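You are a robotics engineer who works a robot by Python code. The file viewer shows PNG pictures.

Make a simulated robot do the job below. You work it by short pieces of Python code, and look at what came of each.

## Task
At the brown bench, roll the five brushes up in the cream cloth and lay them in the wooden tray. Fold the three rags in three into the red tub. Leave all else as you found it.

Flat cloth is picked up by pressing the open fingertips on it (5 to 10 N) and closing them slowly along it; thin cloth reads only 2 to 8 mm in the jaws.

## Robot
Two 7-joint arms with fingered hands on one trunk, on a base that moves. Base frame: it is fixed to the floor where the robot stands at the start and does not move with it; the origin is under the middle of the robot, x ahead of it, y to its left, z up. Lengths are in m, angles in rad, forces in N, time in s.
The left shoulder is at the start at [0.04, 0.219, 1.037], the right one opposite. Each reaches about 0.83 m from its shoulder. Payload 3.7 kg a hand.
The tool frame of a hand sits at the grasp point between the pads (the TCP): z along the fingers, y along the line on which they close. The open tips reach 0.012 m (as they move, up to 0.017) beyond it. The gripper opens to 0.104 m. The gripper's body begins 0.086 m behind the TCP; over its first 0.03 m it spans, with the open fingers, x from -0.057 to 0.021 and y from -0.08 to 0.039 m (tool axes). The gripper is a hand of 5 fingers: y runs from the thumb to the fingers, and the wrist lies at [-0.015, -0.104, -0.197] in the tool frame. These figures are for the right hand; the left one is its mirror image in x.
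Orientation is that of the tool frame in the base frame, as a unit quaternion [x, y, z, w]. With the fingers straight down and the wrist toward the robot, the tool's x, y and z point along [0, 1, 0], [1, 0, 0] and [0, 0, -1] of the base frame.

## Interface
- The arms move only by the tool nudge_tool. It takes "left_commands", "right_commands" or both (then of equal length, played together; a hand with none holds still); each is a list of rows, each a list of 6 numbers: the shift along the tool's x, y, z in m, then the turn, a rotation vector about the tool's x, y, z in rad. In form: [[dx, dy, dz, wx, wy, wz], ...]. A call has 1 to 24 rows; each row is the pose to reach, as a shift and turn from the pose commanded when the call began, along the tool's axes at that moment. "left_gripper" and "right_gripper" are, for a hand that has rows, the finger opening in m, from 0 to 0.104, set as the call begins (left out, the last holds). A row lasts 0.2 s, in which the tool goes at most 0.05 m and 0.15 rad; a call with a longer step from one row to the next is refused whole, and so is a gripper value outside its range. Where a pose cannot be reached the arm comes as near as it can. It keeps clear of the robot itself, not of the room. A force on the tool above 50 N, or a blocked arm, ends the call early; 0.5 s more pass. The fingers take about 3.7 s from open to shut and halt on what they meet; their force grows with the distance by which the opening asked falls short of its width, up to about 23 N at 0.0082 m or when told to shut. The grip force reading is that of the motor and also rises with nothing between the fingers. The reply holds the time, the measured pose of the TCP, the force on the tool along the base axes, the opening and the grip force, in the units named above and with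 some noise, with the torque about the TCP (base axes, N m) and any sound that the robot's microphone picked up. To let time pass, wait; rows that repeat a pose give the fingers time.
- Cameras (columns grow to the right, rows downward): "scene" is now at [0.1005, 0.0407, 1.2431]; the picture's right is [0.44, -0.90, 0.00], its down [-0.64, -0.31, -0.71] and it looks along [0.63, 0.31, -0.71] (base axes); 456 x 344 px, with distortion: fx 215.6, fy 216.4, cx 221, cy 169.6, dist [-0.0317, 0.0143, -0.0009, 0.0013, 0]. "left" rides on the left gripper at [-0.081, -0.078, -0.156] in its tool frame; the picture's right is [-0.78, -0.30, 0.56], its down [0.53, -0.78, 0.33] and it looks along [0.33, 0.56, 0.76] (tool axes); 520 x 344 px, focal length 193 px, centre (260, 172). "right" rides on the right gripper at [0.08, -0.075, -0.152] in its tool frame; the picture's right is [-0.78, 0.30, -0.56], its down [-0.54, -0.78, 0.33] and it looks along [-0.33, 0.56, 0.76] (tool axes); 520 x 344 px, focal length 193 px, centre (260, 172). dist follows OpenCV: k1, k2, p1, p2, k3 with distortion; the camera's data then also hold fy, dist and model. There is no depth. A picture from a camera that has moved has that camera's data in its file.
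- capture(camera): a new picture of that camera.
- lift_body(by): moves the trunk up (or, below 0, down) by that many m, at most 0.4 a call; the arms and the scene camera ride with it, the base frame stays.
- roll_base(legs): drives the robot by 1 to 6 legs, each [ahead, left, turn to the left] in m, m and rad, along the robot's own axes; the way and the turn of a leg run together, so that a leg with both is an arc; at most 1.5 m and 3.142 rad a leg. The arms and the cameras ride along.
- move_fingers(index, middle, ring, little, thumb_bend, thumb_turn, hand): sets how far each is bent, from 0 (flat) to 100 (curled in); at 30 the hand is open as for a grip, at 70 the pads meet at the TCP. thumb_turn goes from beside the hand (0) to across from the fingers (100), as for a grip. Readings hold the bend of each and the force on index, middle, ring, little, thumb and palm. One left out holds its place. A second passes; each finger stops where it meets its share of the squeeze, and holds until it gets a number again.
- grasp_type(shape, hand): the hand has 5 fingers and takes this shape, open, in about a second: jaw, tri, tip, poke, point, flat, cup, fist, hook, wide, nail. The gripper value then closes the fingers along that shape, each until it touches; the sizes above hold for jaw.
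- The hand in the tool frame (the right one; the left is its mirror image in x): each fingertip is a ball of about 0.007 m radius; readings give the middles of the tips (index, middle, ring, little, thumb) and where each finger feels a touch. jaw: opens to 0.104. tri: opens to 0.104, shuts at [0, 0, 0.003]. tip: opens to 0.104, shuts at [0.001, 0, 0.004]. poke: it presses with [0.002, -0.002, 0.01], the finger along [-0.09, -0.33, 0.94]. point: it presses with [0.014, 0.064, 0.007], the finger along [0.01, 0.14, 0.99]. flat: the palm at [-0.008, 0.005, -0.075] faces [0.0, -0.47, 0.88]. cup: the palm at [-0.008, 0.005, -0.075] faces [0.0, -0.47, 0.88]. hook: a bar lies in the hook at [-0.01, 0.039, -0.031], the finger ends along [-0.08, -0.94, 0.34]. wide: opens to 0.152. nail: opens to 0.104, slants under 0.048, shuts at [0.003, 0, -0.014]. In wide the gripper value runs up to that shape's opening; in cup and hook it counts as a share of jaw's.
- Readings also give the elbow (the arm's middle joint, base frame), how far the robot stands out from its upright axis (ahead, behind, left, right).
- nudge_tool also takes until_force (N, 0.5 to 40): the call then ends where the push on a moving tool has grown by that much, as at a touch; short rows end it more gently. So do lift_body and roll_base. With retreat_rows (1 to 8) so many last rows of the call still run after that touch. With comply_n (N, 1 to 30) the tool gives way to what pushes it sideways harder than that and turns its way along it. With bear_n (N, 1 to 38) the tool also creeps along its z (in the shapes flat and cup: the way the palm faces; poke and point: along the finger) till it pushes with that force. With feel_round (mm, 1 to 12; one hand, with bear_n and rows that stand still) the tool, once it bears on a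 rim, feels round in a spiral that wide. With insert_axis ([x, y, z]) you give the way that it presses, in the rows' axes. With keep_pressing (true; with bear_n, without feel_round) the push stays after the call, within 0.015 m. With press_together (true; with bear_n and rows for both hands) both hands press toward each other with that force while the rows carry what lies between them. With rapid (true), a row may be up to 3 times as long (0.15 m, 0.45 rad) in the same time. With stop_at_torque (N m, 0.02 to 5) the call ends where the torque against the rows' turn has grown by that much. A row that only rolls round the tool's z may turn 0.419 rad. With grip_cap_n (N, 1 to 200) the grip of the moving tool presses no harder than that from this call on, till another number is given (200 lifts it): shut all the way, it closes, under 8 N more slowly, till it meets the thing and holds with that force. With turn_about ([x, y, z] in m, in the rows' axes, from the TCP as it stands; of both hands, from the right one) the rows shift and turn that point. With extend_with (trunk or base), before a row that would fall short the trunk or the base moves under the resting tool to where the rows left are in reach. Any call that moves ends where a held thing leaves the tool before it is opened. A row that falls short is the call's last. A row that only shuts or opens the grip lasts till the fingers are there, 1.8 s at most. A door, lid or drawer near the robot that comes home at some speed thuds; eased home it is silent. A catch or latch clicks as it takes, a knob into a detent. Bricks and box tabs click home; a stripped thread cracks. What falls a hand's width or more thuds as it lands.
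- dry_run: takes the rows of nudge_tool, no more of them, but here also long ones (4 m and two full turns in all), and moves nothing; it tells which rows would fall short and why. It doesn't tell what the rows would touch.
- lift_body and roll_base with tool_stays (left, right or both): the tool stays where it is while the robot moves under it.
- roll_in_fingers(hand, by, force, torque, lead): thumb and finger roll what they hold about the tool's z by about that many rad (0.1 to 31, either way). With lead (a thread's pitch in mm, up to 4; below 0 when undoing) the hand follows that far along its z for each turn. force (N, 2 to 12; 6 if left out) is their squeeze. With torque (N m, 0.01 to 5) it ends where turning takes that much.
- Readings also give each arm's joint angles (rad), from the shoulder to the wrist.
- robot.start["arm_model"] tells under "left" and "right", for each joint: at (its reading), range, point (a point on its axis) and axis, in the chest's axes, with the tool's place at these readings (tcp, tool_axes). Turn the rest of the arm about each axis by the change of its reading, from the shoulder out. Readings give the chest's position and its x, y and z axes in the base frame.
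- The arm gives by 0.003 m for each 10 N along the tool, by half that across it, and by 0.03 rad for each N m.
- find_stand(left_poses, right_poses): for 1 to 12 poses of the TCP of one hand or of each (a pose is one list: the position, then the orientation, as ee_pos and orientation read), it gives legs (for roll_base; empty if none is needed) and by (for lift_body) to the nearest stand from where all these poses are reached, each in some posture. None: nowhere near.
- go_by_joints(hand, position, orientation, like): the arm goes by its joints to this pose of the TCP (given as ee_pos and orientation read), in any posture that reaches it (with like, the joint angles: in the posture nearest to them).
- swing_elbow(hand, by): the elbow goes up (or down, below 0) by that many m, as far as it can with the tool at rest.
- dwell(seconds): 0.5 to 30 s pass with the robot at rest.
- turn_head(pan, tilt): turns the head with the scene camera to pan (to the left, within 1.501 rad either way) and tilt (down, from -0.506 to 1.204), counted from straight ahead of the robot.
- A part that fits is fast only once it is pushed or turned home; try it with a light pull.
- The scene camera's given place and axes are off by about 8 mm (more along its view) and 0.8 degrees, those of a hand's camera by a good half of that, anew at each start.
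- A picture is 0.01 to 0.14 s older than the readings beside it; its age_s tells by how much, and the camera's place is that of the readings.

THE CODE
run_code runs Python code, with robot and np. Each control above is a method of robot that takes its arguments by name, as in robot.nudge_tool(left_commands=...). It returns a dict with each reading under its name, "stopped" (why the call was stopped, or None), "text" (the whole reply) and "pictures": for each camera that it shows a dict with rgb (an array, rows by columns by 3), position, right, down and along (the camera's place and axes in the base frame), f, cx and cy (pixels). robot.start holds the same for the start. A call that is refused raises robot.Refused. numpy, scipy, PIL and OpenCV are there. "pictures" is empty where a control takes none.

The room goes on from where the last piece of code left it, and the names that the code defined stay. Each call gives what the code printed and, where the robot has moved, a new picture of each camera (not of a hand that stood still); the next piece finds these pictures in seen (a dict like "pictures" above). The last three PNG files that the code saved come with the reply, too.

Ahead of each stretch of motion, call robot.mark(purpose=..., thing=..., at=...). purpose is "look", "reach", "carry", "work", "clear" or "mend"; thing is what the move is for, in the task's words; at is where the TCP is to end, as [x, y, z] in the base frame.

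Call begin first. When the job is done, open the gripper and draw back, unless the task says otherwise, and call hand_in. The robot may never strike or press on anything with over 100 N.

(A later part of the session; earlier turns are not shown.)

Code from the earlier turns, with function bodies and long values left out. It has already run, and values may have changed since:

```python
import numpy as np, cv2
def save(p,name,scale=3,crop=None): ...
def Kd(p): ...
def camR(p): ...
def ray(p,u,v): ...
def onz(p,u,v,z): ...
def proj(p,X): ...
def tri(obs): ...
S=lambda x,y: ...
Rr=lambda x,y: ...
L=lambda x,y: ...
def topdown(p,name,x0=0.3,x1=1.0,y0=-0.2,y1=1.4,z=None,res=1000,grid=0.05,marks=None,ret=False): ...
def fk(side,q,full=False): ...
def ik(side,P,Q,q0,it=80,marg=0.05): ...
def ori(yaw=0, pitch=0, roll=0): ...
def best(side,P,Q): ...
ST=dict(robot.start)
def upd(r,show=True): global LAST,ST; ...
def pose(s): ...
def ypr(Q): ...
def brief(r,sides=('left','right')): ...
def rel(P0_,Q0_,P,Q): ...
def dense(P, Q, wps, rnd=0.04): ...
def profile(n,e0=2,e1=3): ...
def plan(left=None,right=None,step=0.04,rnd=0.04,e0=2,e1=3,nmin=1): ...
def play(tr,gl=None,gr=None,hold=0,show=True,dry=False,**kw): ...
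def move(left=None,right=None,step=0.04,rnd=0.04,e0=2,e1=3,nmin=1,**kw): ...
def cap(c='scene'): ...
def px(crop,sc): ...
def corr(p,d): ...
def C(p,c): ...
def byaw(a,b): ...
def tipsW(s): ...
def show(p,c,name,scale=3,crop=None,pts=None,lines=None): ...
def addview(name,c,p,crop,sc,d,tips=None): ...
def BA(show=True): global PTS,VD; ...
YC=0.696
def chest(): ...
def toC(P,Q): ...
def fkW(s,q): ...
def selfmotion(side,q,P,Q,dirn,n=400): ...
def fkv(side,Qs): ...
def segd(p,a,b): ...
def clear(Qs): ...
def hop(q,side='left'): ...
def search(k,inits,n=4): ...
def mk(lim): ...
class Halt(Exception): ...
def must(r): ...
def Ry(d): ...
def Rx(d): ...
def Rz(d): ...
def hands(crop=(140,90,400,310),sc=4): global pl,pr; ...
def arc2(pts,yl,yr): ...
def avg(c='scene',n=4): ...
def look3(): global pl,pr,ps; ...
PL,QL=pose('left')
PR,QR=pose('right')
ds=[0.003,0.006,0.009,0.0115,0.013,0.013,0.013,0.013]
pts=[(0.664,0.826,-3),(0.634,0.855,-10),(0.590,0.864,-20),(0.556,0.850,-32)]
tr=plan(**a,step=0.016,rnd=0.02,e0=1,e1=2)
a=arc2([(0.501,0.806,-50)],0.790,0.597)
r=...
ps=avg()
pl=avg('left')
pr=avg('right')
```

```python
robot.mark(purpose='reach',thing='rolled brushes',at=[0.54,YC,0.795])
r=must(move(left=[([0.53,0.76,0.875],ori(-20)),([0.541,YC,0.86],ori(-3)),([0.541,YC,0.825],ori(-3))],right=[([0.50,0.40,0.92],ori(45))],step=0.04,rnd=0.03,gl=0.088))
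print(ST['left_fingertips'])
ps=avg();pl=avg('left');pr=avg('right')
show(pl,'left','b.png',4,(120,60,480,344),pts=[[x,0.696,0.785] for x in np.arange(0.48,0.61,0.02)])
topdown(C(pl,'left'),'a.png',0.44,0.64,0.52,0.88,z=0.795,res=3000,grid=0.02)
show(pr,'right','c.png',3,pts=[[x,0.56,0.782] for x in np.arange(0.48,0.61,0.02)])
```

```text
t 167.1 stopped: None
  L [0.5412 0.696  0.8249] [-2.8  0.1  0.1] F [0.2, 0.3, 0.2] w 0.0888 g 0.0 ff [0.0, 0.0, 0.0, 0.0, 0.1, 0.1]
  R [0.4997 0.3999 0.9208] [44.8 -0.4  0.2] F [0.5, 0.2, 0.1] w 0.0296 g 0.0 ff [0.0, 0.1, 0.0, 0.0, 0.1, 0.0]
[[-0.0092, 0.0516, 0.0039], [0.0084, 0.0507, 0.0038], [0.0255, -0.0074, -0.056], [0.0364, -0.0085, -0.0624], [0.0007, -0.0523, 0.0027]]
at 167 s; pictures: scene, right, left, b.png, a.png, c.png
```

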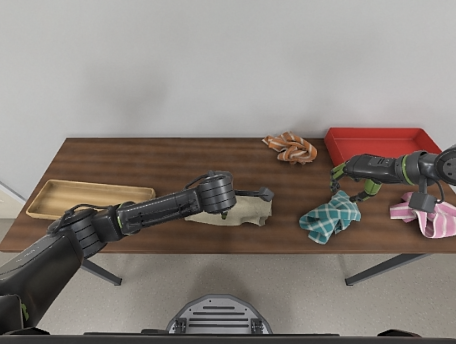

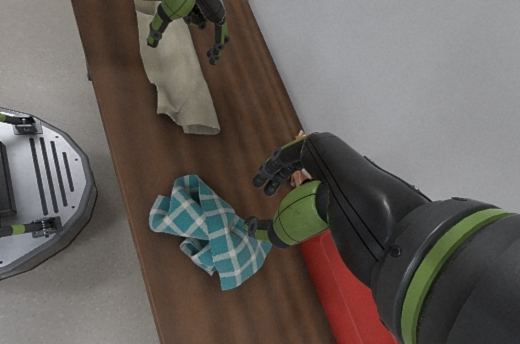

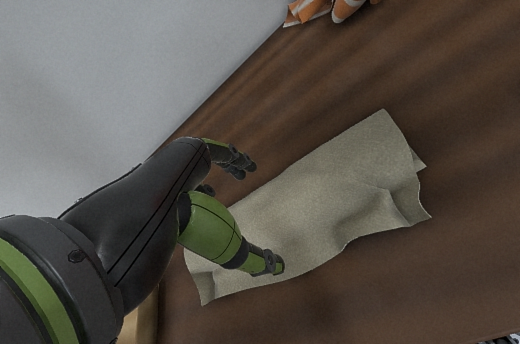

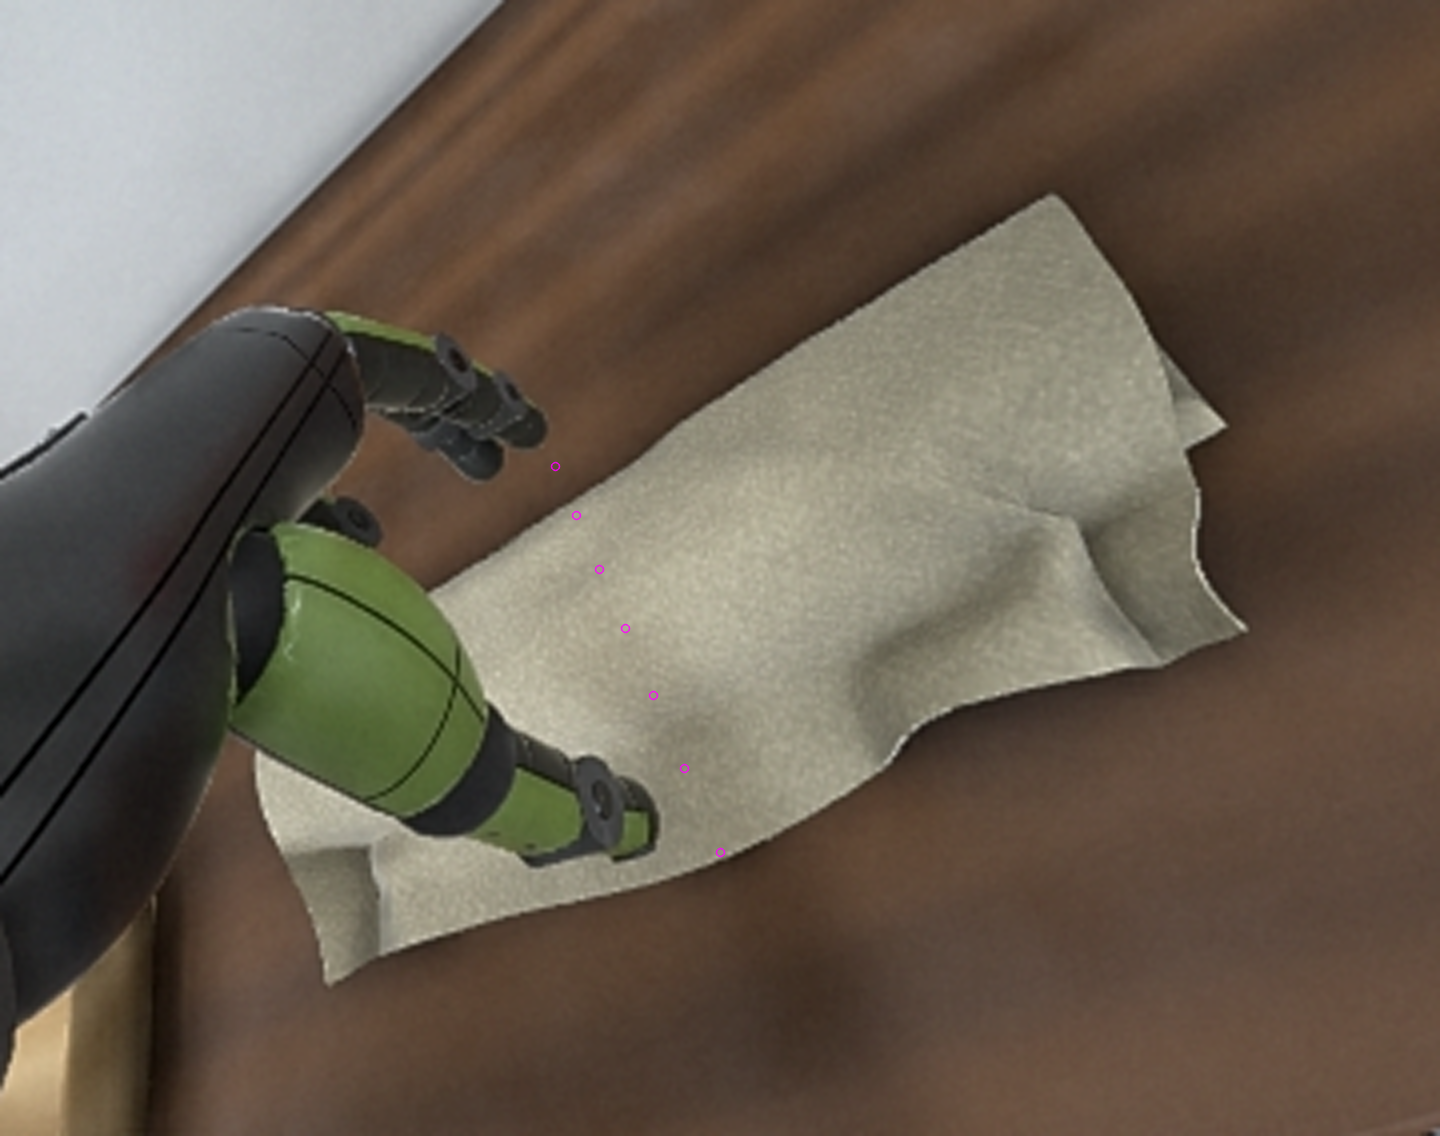

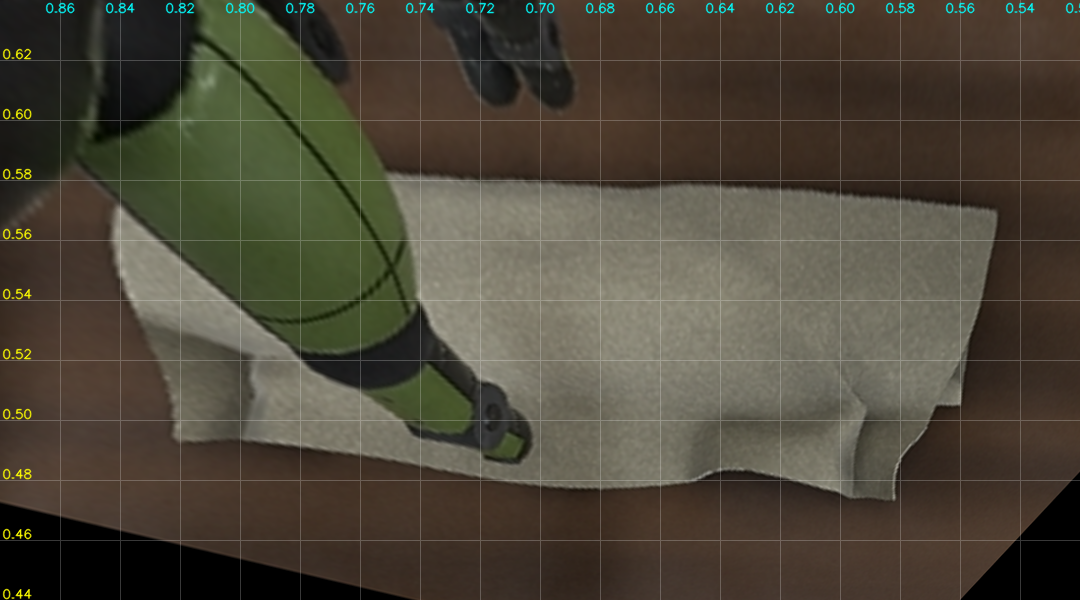

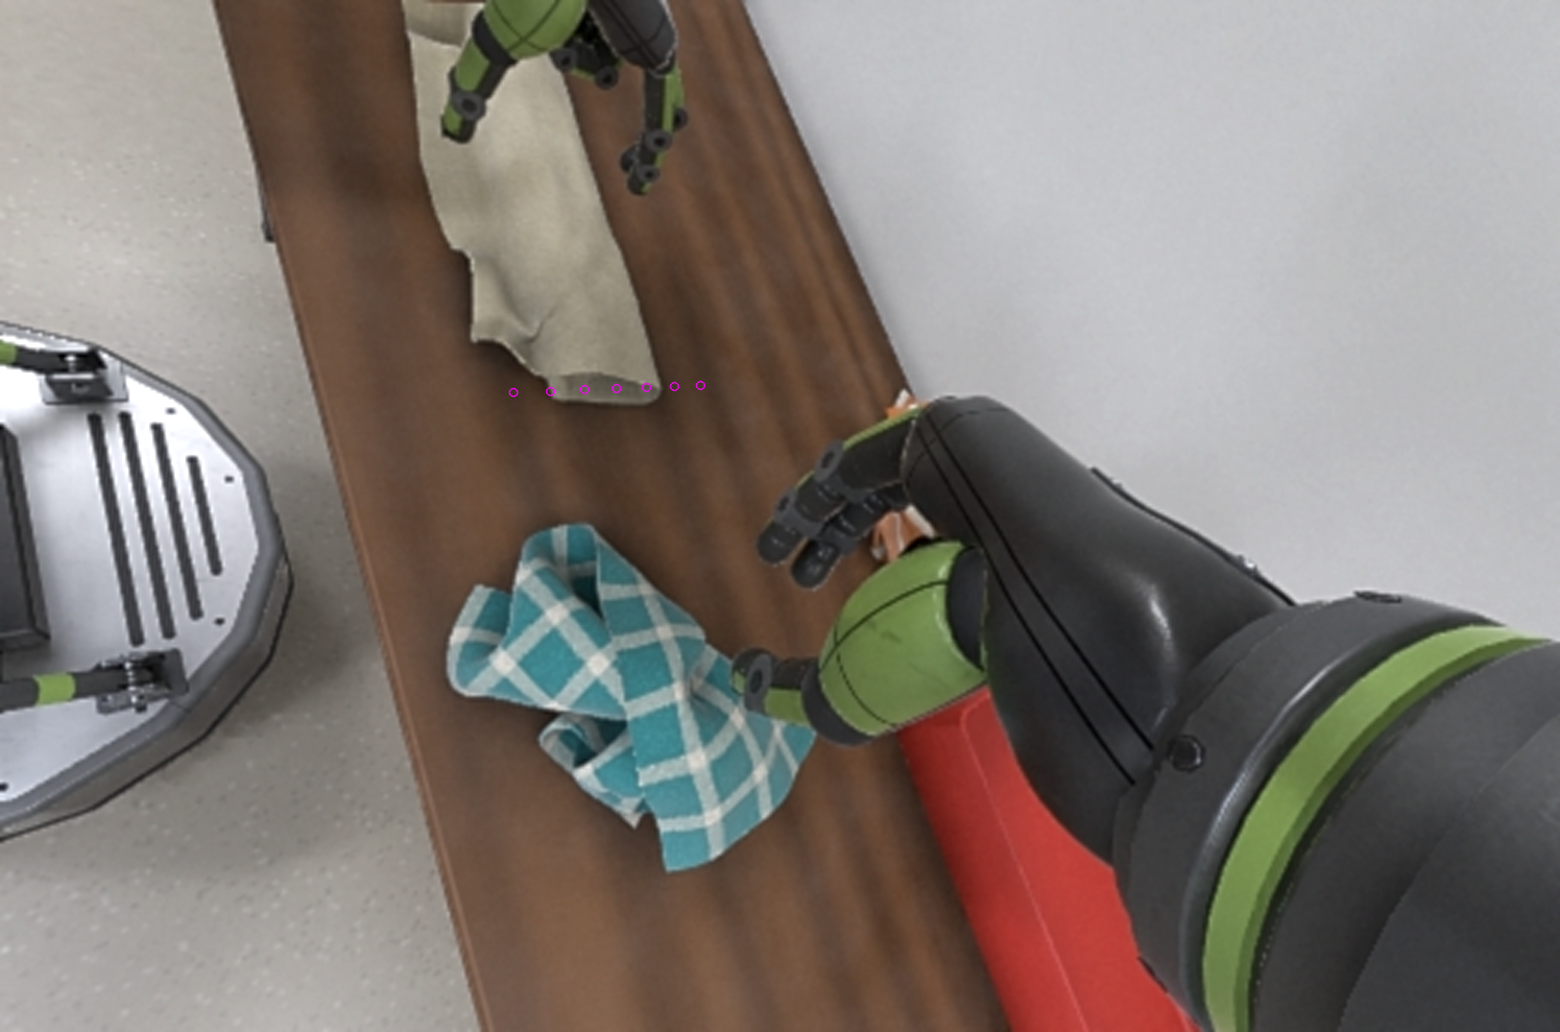

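```python
r=must(move(left=[([0.544,YC,0.7955],ori(-3,-2))],step=0.01,e0=1,e1=2))
r=must(play({'left':[pose('left')]},gl=0.02,hold=11,grip_cap_n=8))
print(ST['left_fingertips'])
pl=avg('left');pr=avg('right')
show(pl,'left','b.png',4,(120,60,480,344));show(pr,'right','c.png',7,(110,0,260,150))
```

```text
t 168.4 stopped: None
  L [0.5443 0.6965 0.7965] [-3.1 -1.9  0. ] F [0.1, 0.9, 2.7] w 0.0884 g 0.1 ff [0.0, 2.5, 0.0, 0.1, 0.0, 0.0]
t 171.7 stopped: None
  L [0.5443 0.6966 0.7965] [-3.2 -2.1 -0.1] F [0.4, 0.1, 2.9] w 0.05 g 7.8 ff [2.4, 3.1, 0.0, 0.1, 0.8, 0.0]
[[-0.0092, 0.0302, 0.0036], [0.0093, 0.031, 0.004], [0.0247, -0.0043, -0.0647], [0.0369, -0.0045, -0.0714], [-0.0008, -0.0351, 0.0022]]
at 172 s; pictures: scene, left, b.png, c.png
```

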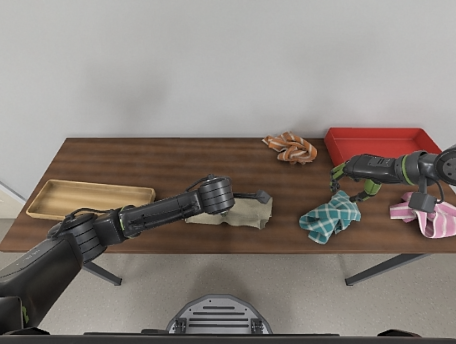

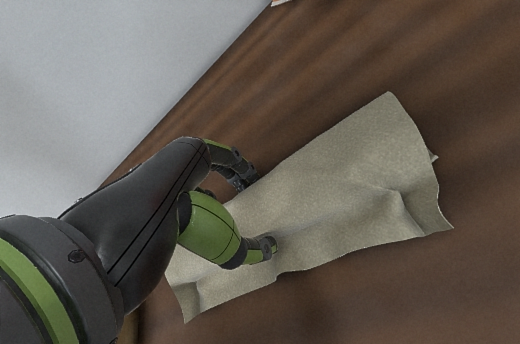

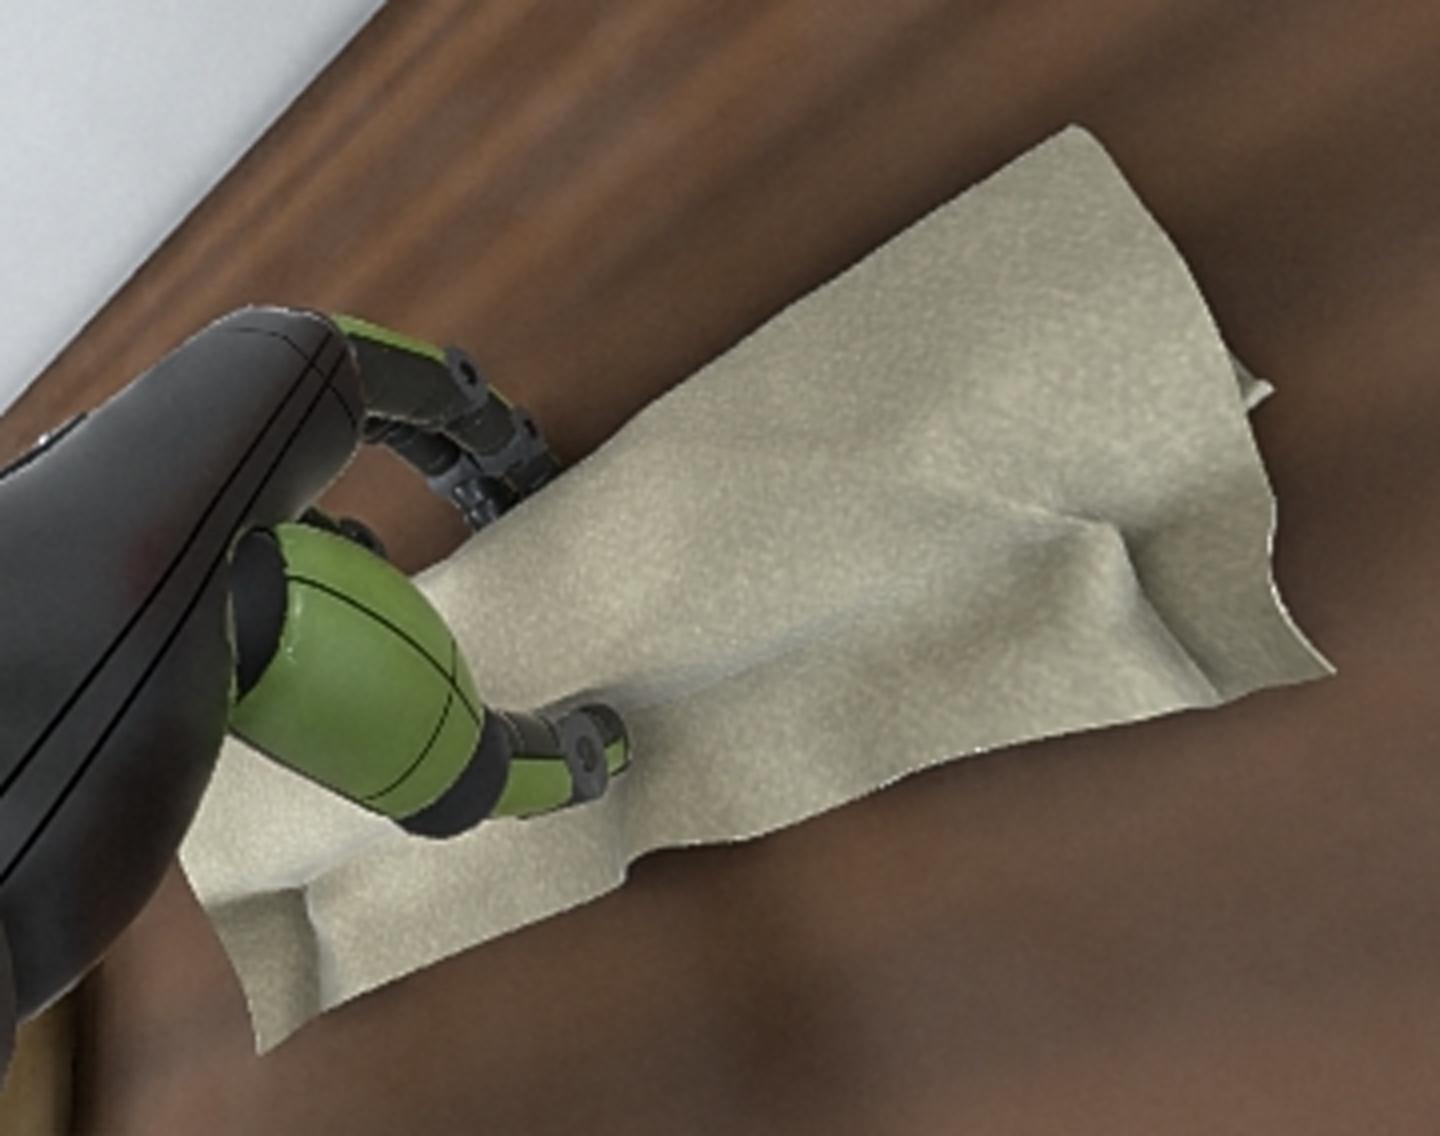

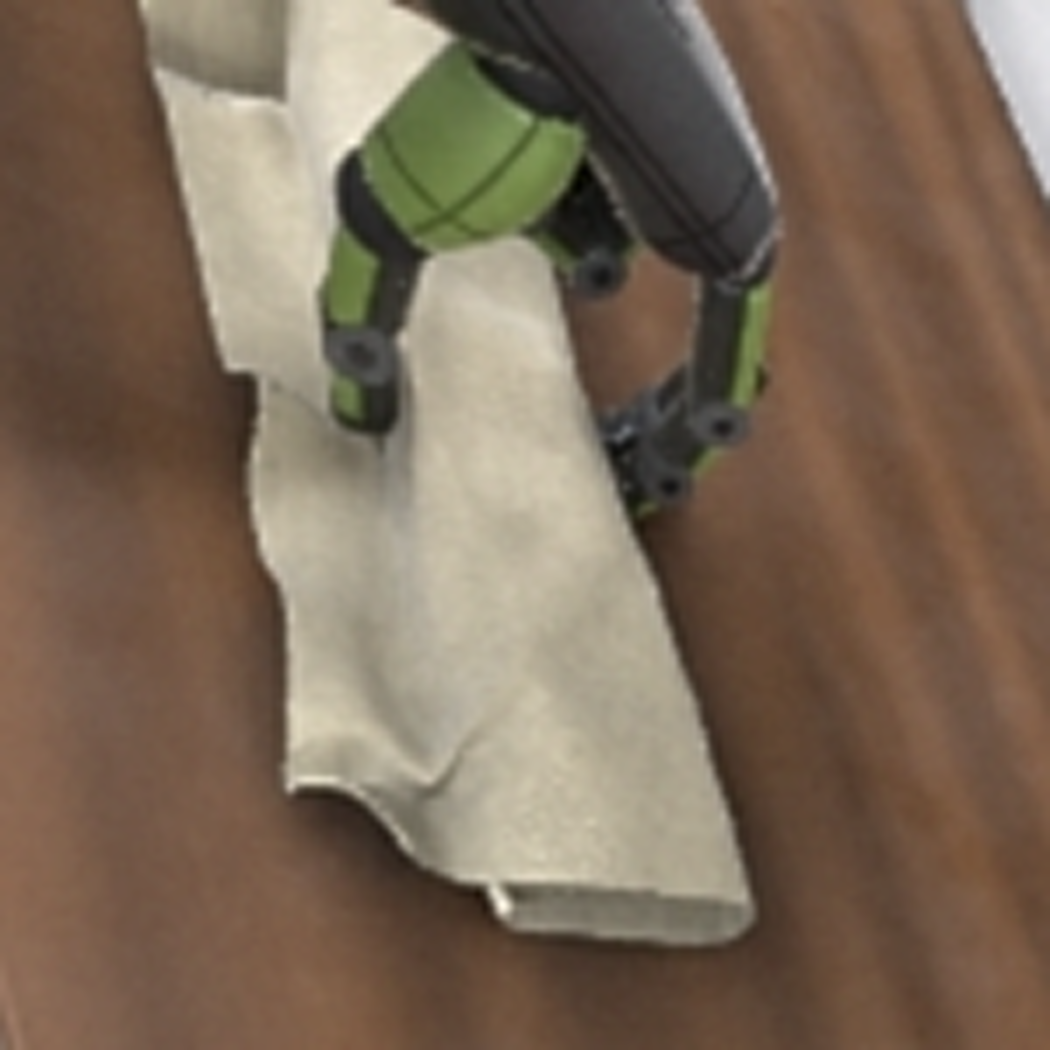

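```python
robot.mark(purpose='carry',thing='rolled brushes',at=[0.545,1.10,0.81])
PL,QL=pose('left')
r=move(left=[(PL+[0,0,0.03],QL)],step=0.007,e0=2,e1=0)
print(ST['left_fingertips'])
pl=avg('left');pr=avg('right')
show(pl,'left','b.png',4,(120,60,480,344));show(pr,'right','c.png',7,(110,0,260,150))
```

```text
t 173.2 stopped: None
  L [0.5444 0.6969 0.8258] [-3.2 -2.1 -0.1] F [0.4, 0.2, 0.0] w 0.0232 g 1.4 ff [0.0, 0.1, 0.0, 0.0, 0.0, 0.1]
[[-0.0076, 0.0138, 0.0031], [0.0093, 0.0138, 0.0027], [0.0247, -0.0043, -0.0647], [0.0369, -0.0045, -0.0714], [-0.0007, -0.0116, 0.0]]
at 174 s; pictures: scene, left, b.png, c.png
```

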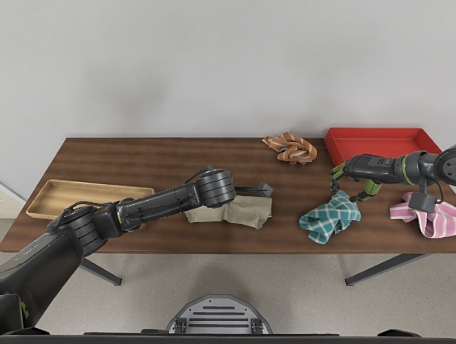

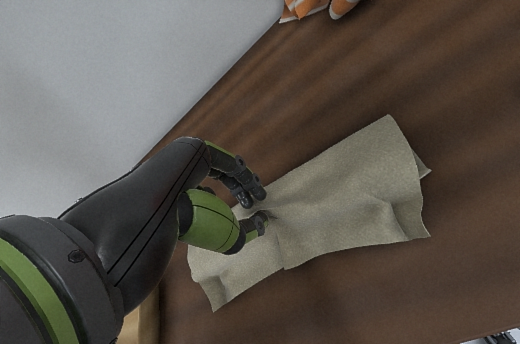

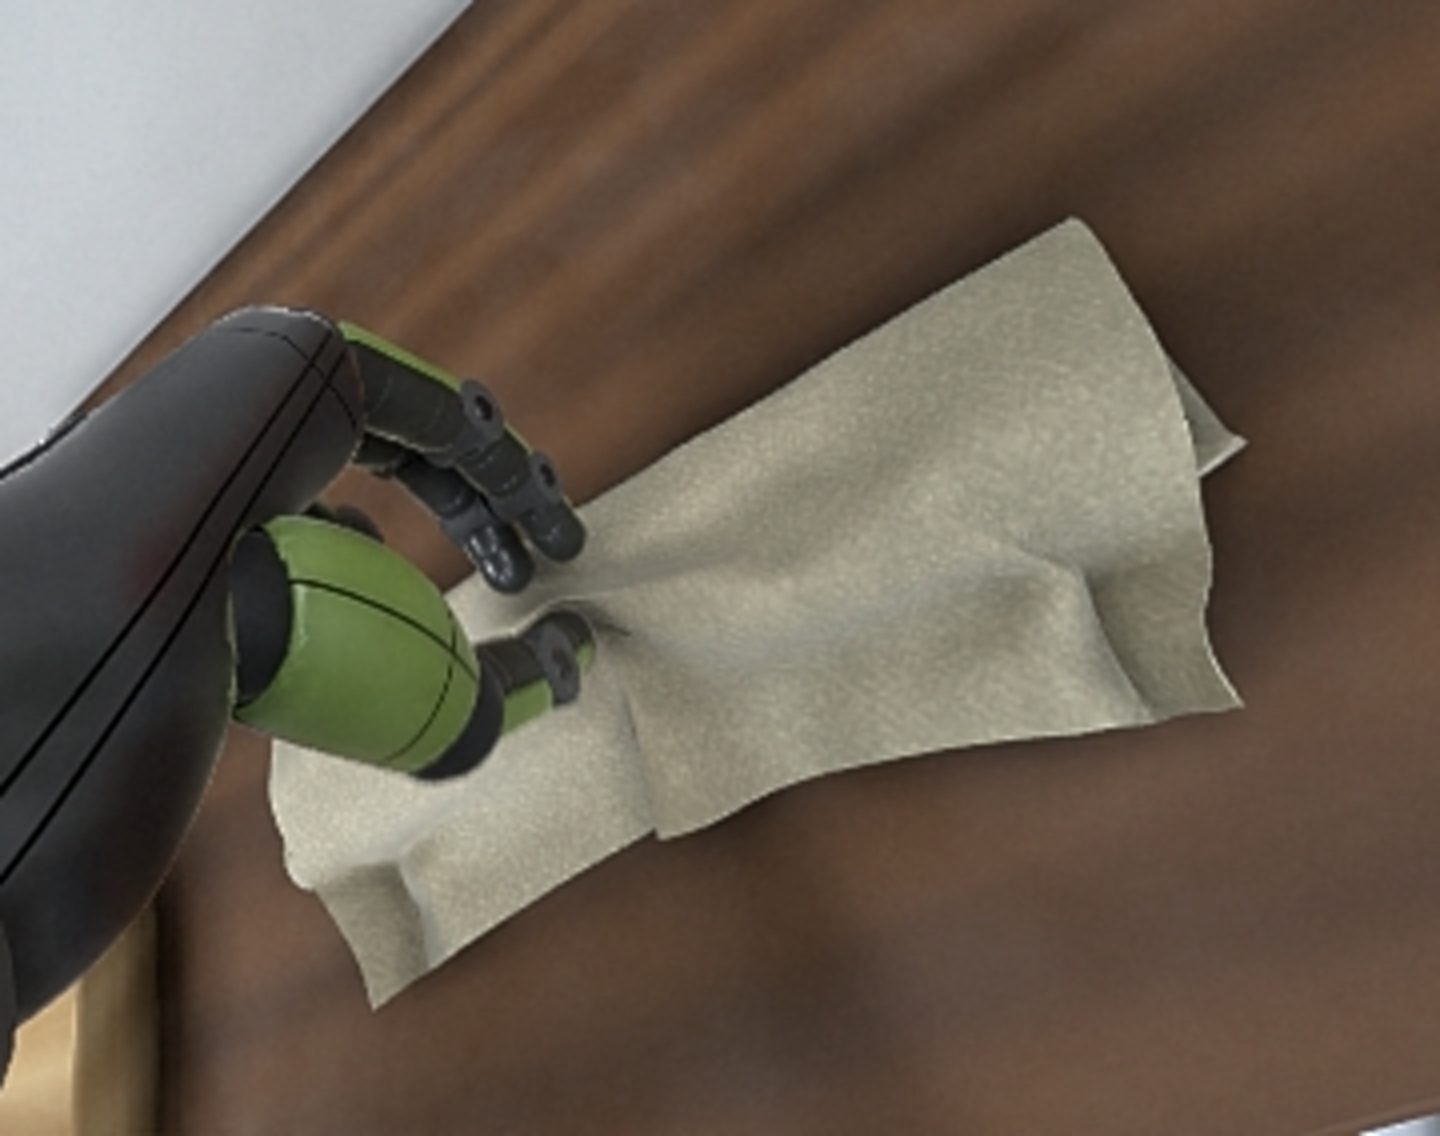

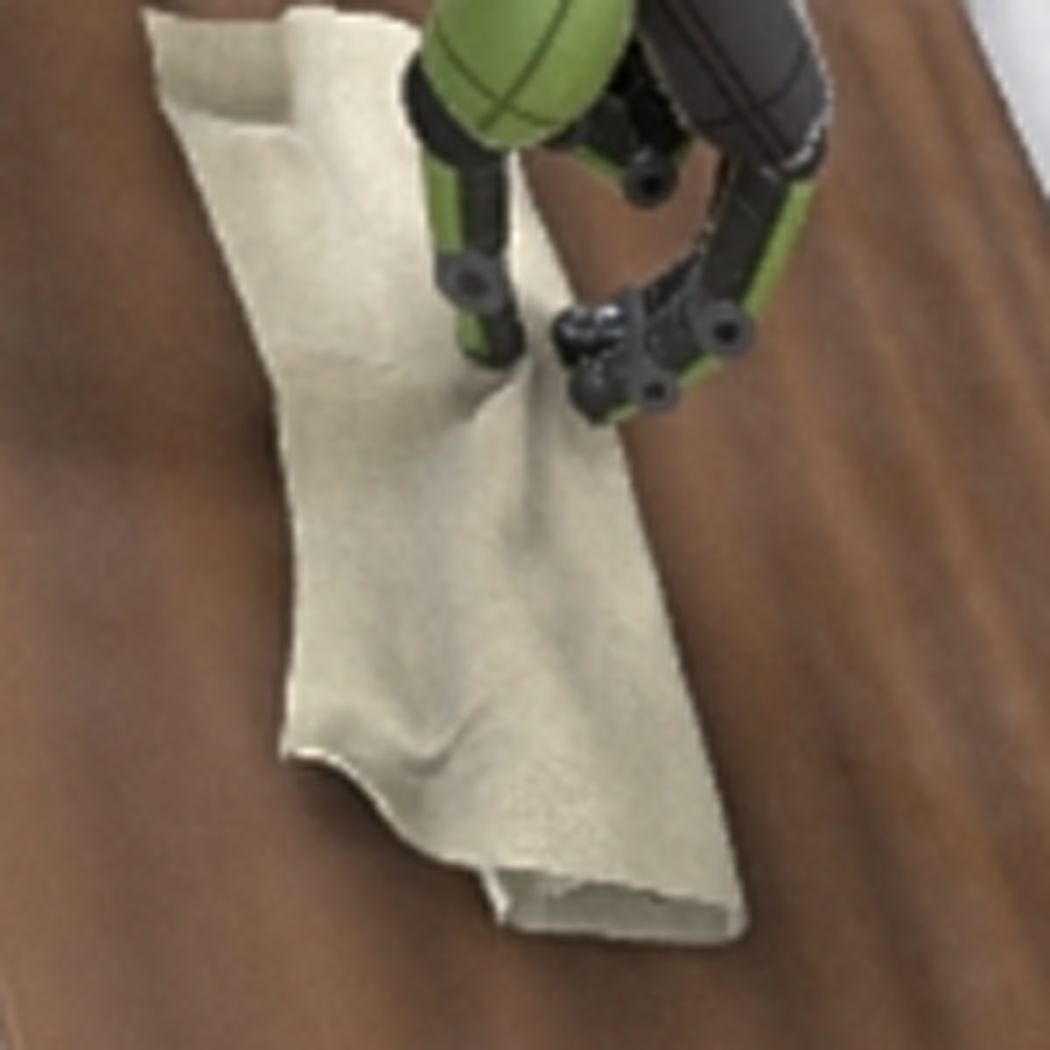

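```python
robot.mark(purpose='mend',thing='rolled brushes',at=[0.543,YC,0.794])
PL,QL=pose('left')
r=must(play({'left':[(PL,QL)]},gl=0.084,hold=6,show=False))
r=must(move(left=[([0.543,YC,0.796],ori(-3,-0.5))],step=0.007,e0=1,e1=2,show=False))
r=must(play({'left':[pose('left')]},hold=2,bear_n=5))
r=must(play({'left':[pose('left')]},gl=0.0,hold=9,bear_n=5,grip_cap_n=20))
print(ST['left_fingertips'])
pl=avg('left');pr=avg('right')
show(pl,'left','b.png',3,(120,60,480,344));show(pr,'right','c.png',6,(110,0,260,150))
```

```text
t 178.0 stopped: None
  L [0.5434 0.6954 0.7951] [-2.9 -0.2  0.2] F [-0.4, 0.1, 4.2] w 0.0836 g 0.0 ff [0.0, 3.9, 0.0, 0.1, 0.1, 0.0]
t 182.1 stopped: None
  L [0.5447 0.6956 0.7939] [-2.8 -0.2  0.1] F [1.5, 1.1, 6.1] w 0.0164 g 20.0 ff [8.4, 3.0, 0.1, 0.0, 2.3, 0.0]
[[-0.008, 0.0149, 0.0031], [0.0089, 0.0129, 0.0021], [0.0246, -0.0033, -0.0663], [0.037, -0.0048, -0.0705], [-0.0018, -0.0112, 0.0006]]
at 182 s; pictures: scene, left, b.png, c.png
```

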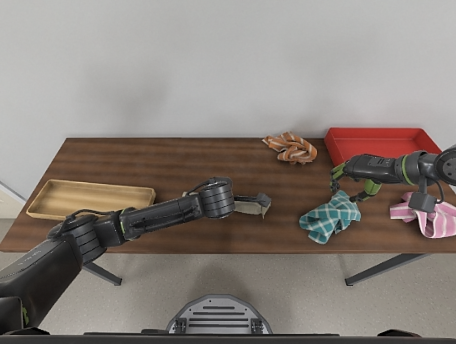

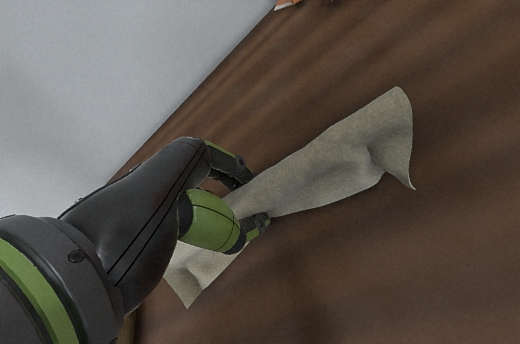

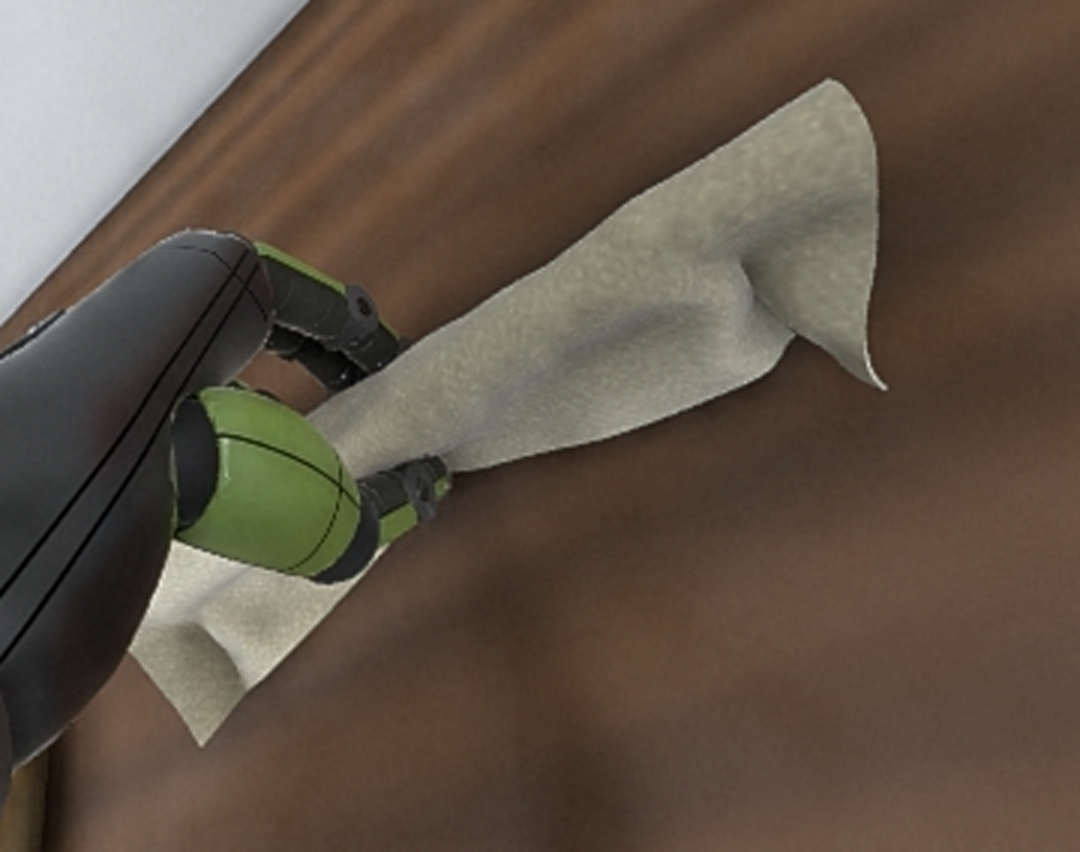

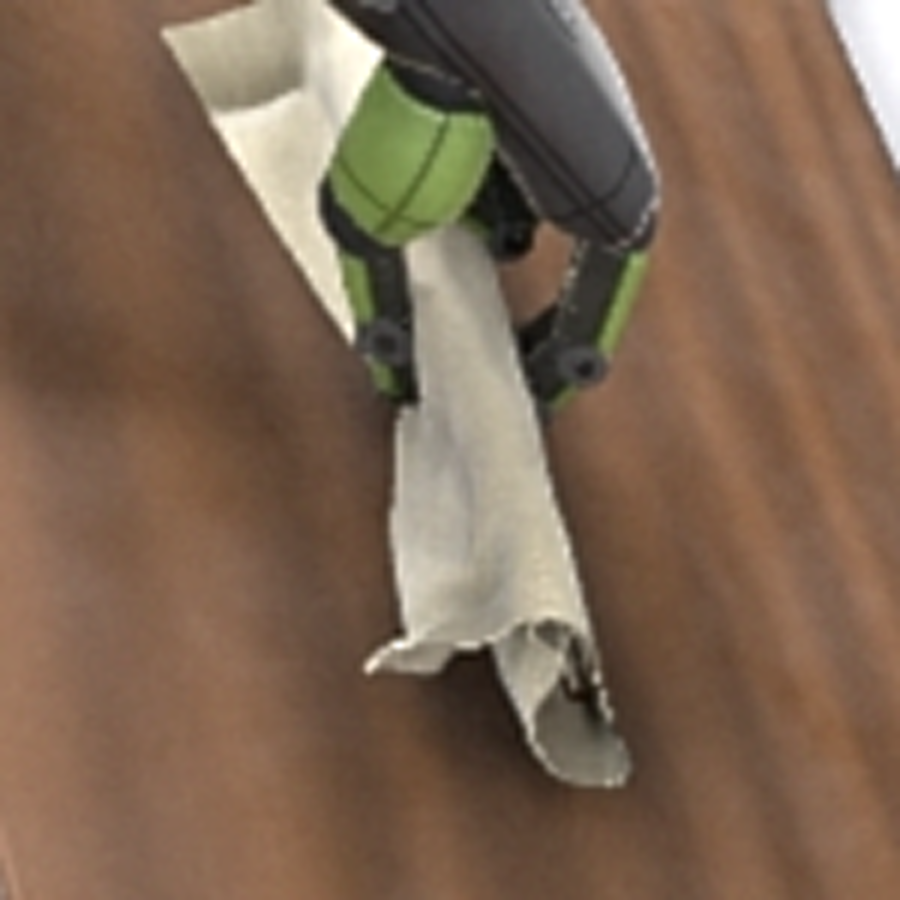

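```python
robot.mark(purpose='carry',thing='rolled brushes',at=[0.545,1.10,0.81])
PL,QL=pose('left')
r=move(left=[(PL+[0,0,0.03],QL)],step=0.005,e0=3,e1=0)
print(ST['left_fingertips'])
pl=avg('left');pr=avg('right');ps=avg()
show(pl,'left','b.png',3,(120,60,480,344));show(pr,'right','c.png',6,(110,0,260,150))
topdown(C(ps,'scene'),'a.png',0.40,0.70,0.5,1.35,z=0.808,res=1800,grid=0.02)
```

```text
t 184.4 stopped: None
  L [0.5434 0.6961 0.821 ] [-2.9 -0.6  0.2] F [0.1, 0.1, -0.9] w 0.0112 g 19.4 ff [4.8, 3.7, 0.1, 0.0, 2.4, 0.0]
[[-0.008, 0.0146, 0.004], [0.0075, 0.0133, 0.0025], [0.0246, -0.0033, -0.0663], [0.037, -0.0048, -0.0705], [-0.0019, -0.0108, 0.0021]]
at 185 s; pictures: scene, left, b.png, c.png, a.png
```

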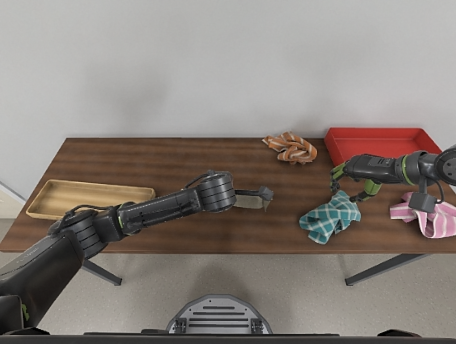

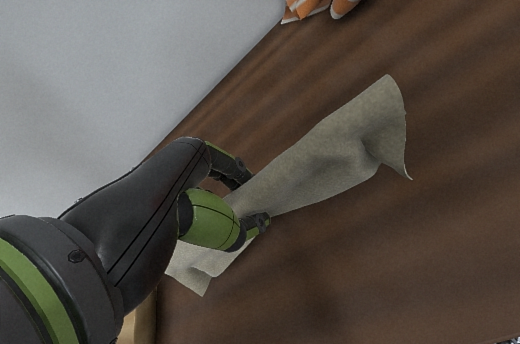

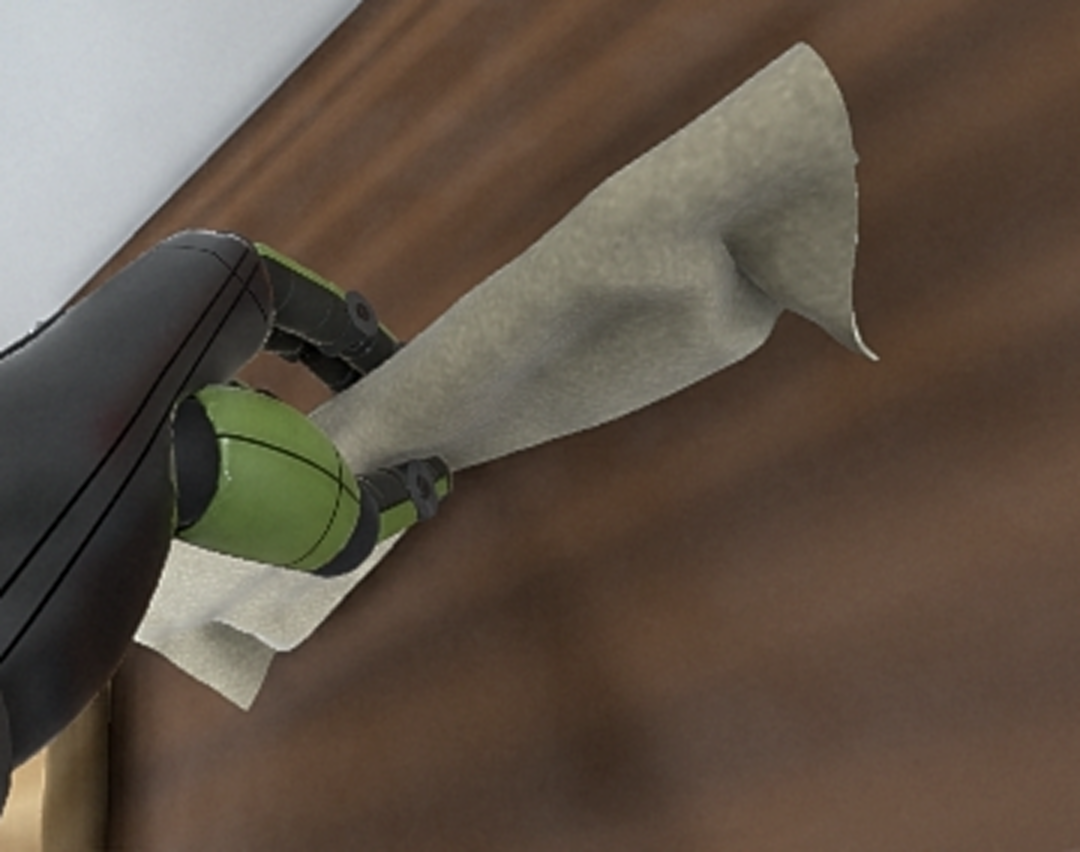

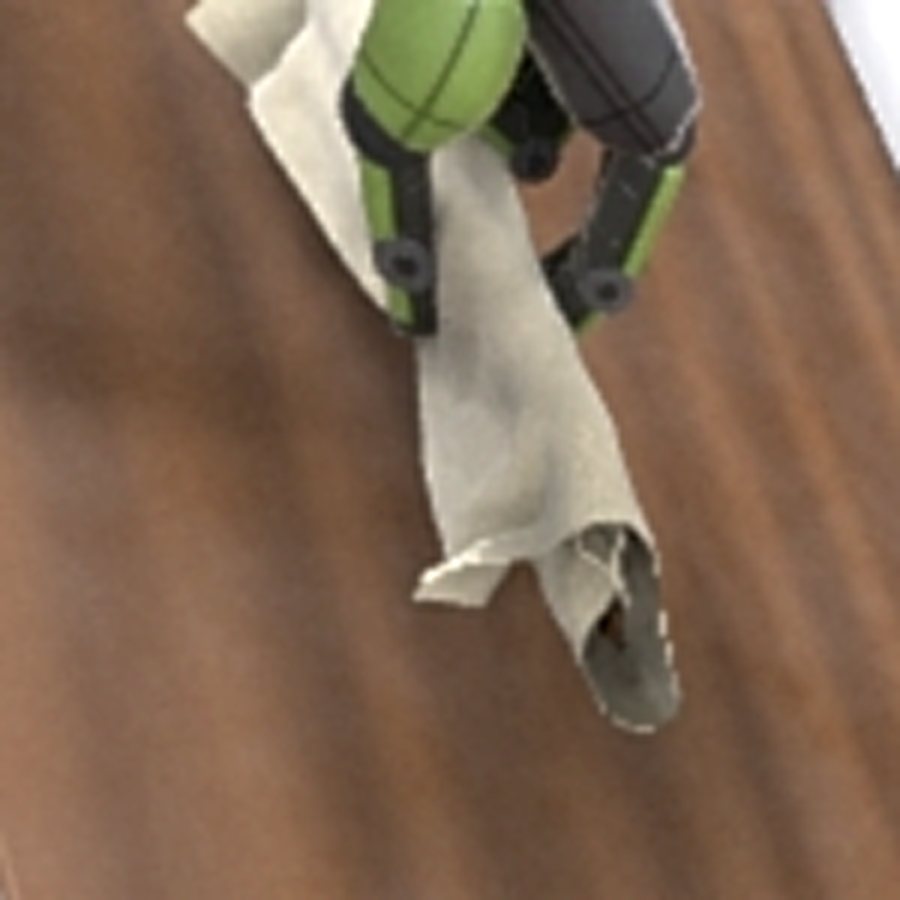

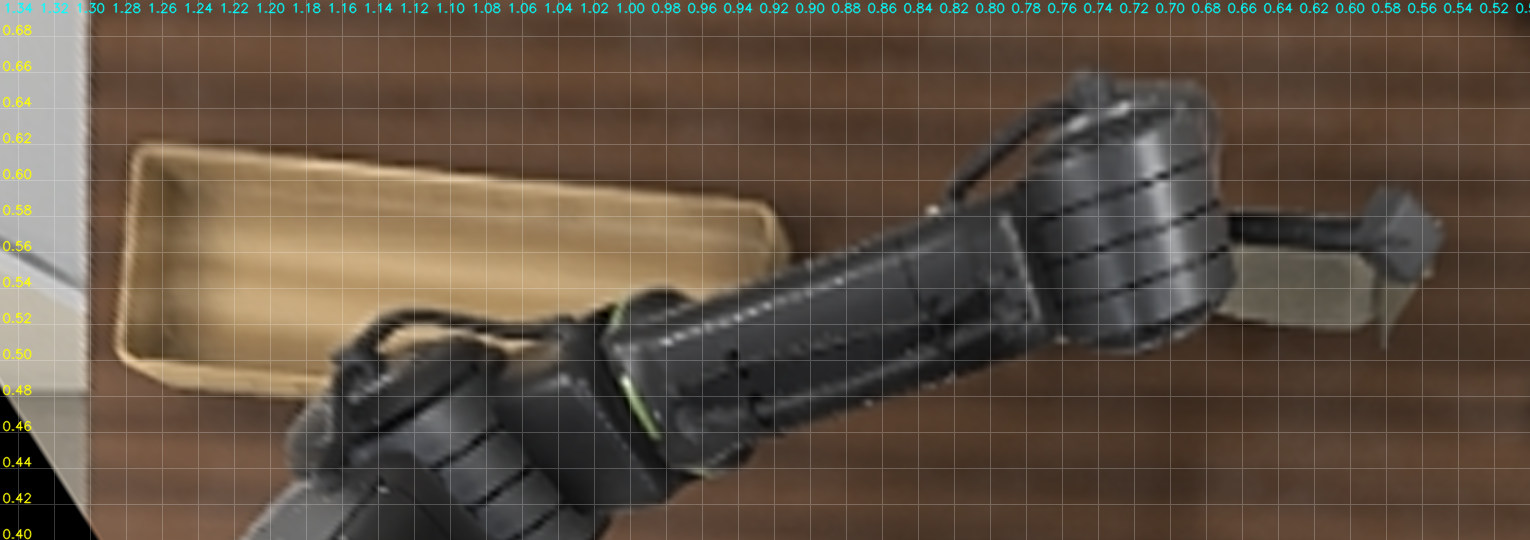

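```python
r=must(move(left=[([0.543,YC,0.86],ori(-3,0)),([0.528,1.10,0.865],ori(-5.4,-12)),([0.524,1.10,0.835],ori(-5.4,-15))],step=0.03,rnd=0.04,e0=3,e1=4))
pl=avg('left');ps=avg()
show(pl,'left','b.png',3)
topdown(C(pl,'left'),'a.png',0.44,0.66,0.88,1.32,z=0.809,res=3000,grid=0.02)
save(ps,'c.png',6,(10,150,190,250))
```

```text
t 189.3 stopped: None
  L [0.5243 1.1001 0.8334] [ -5.3 -14.7  -0.1] F [-0.1, 0.3, -0.6] w 0.0112 g 19.9 ff [5.2, 4.6, 0.0, 0.0, 2.4, 0.0]
at 189 s; pictures: scene, left, b.png, a.png, c.png
```

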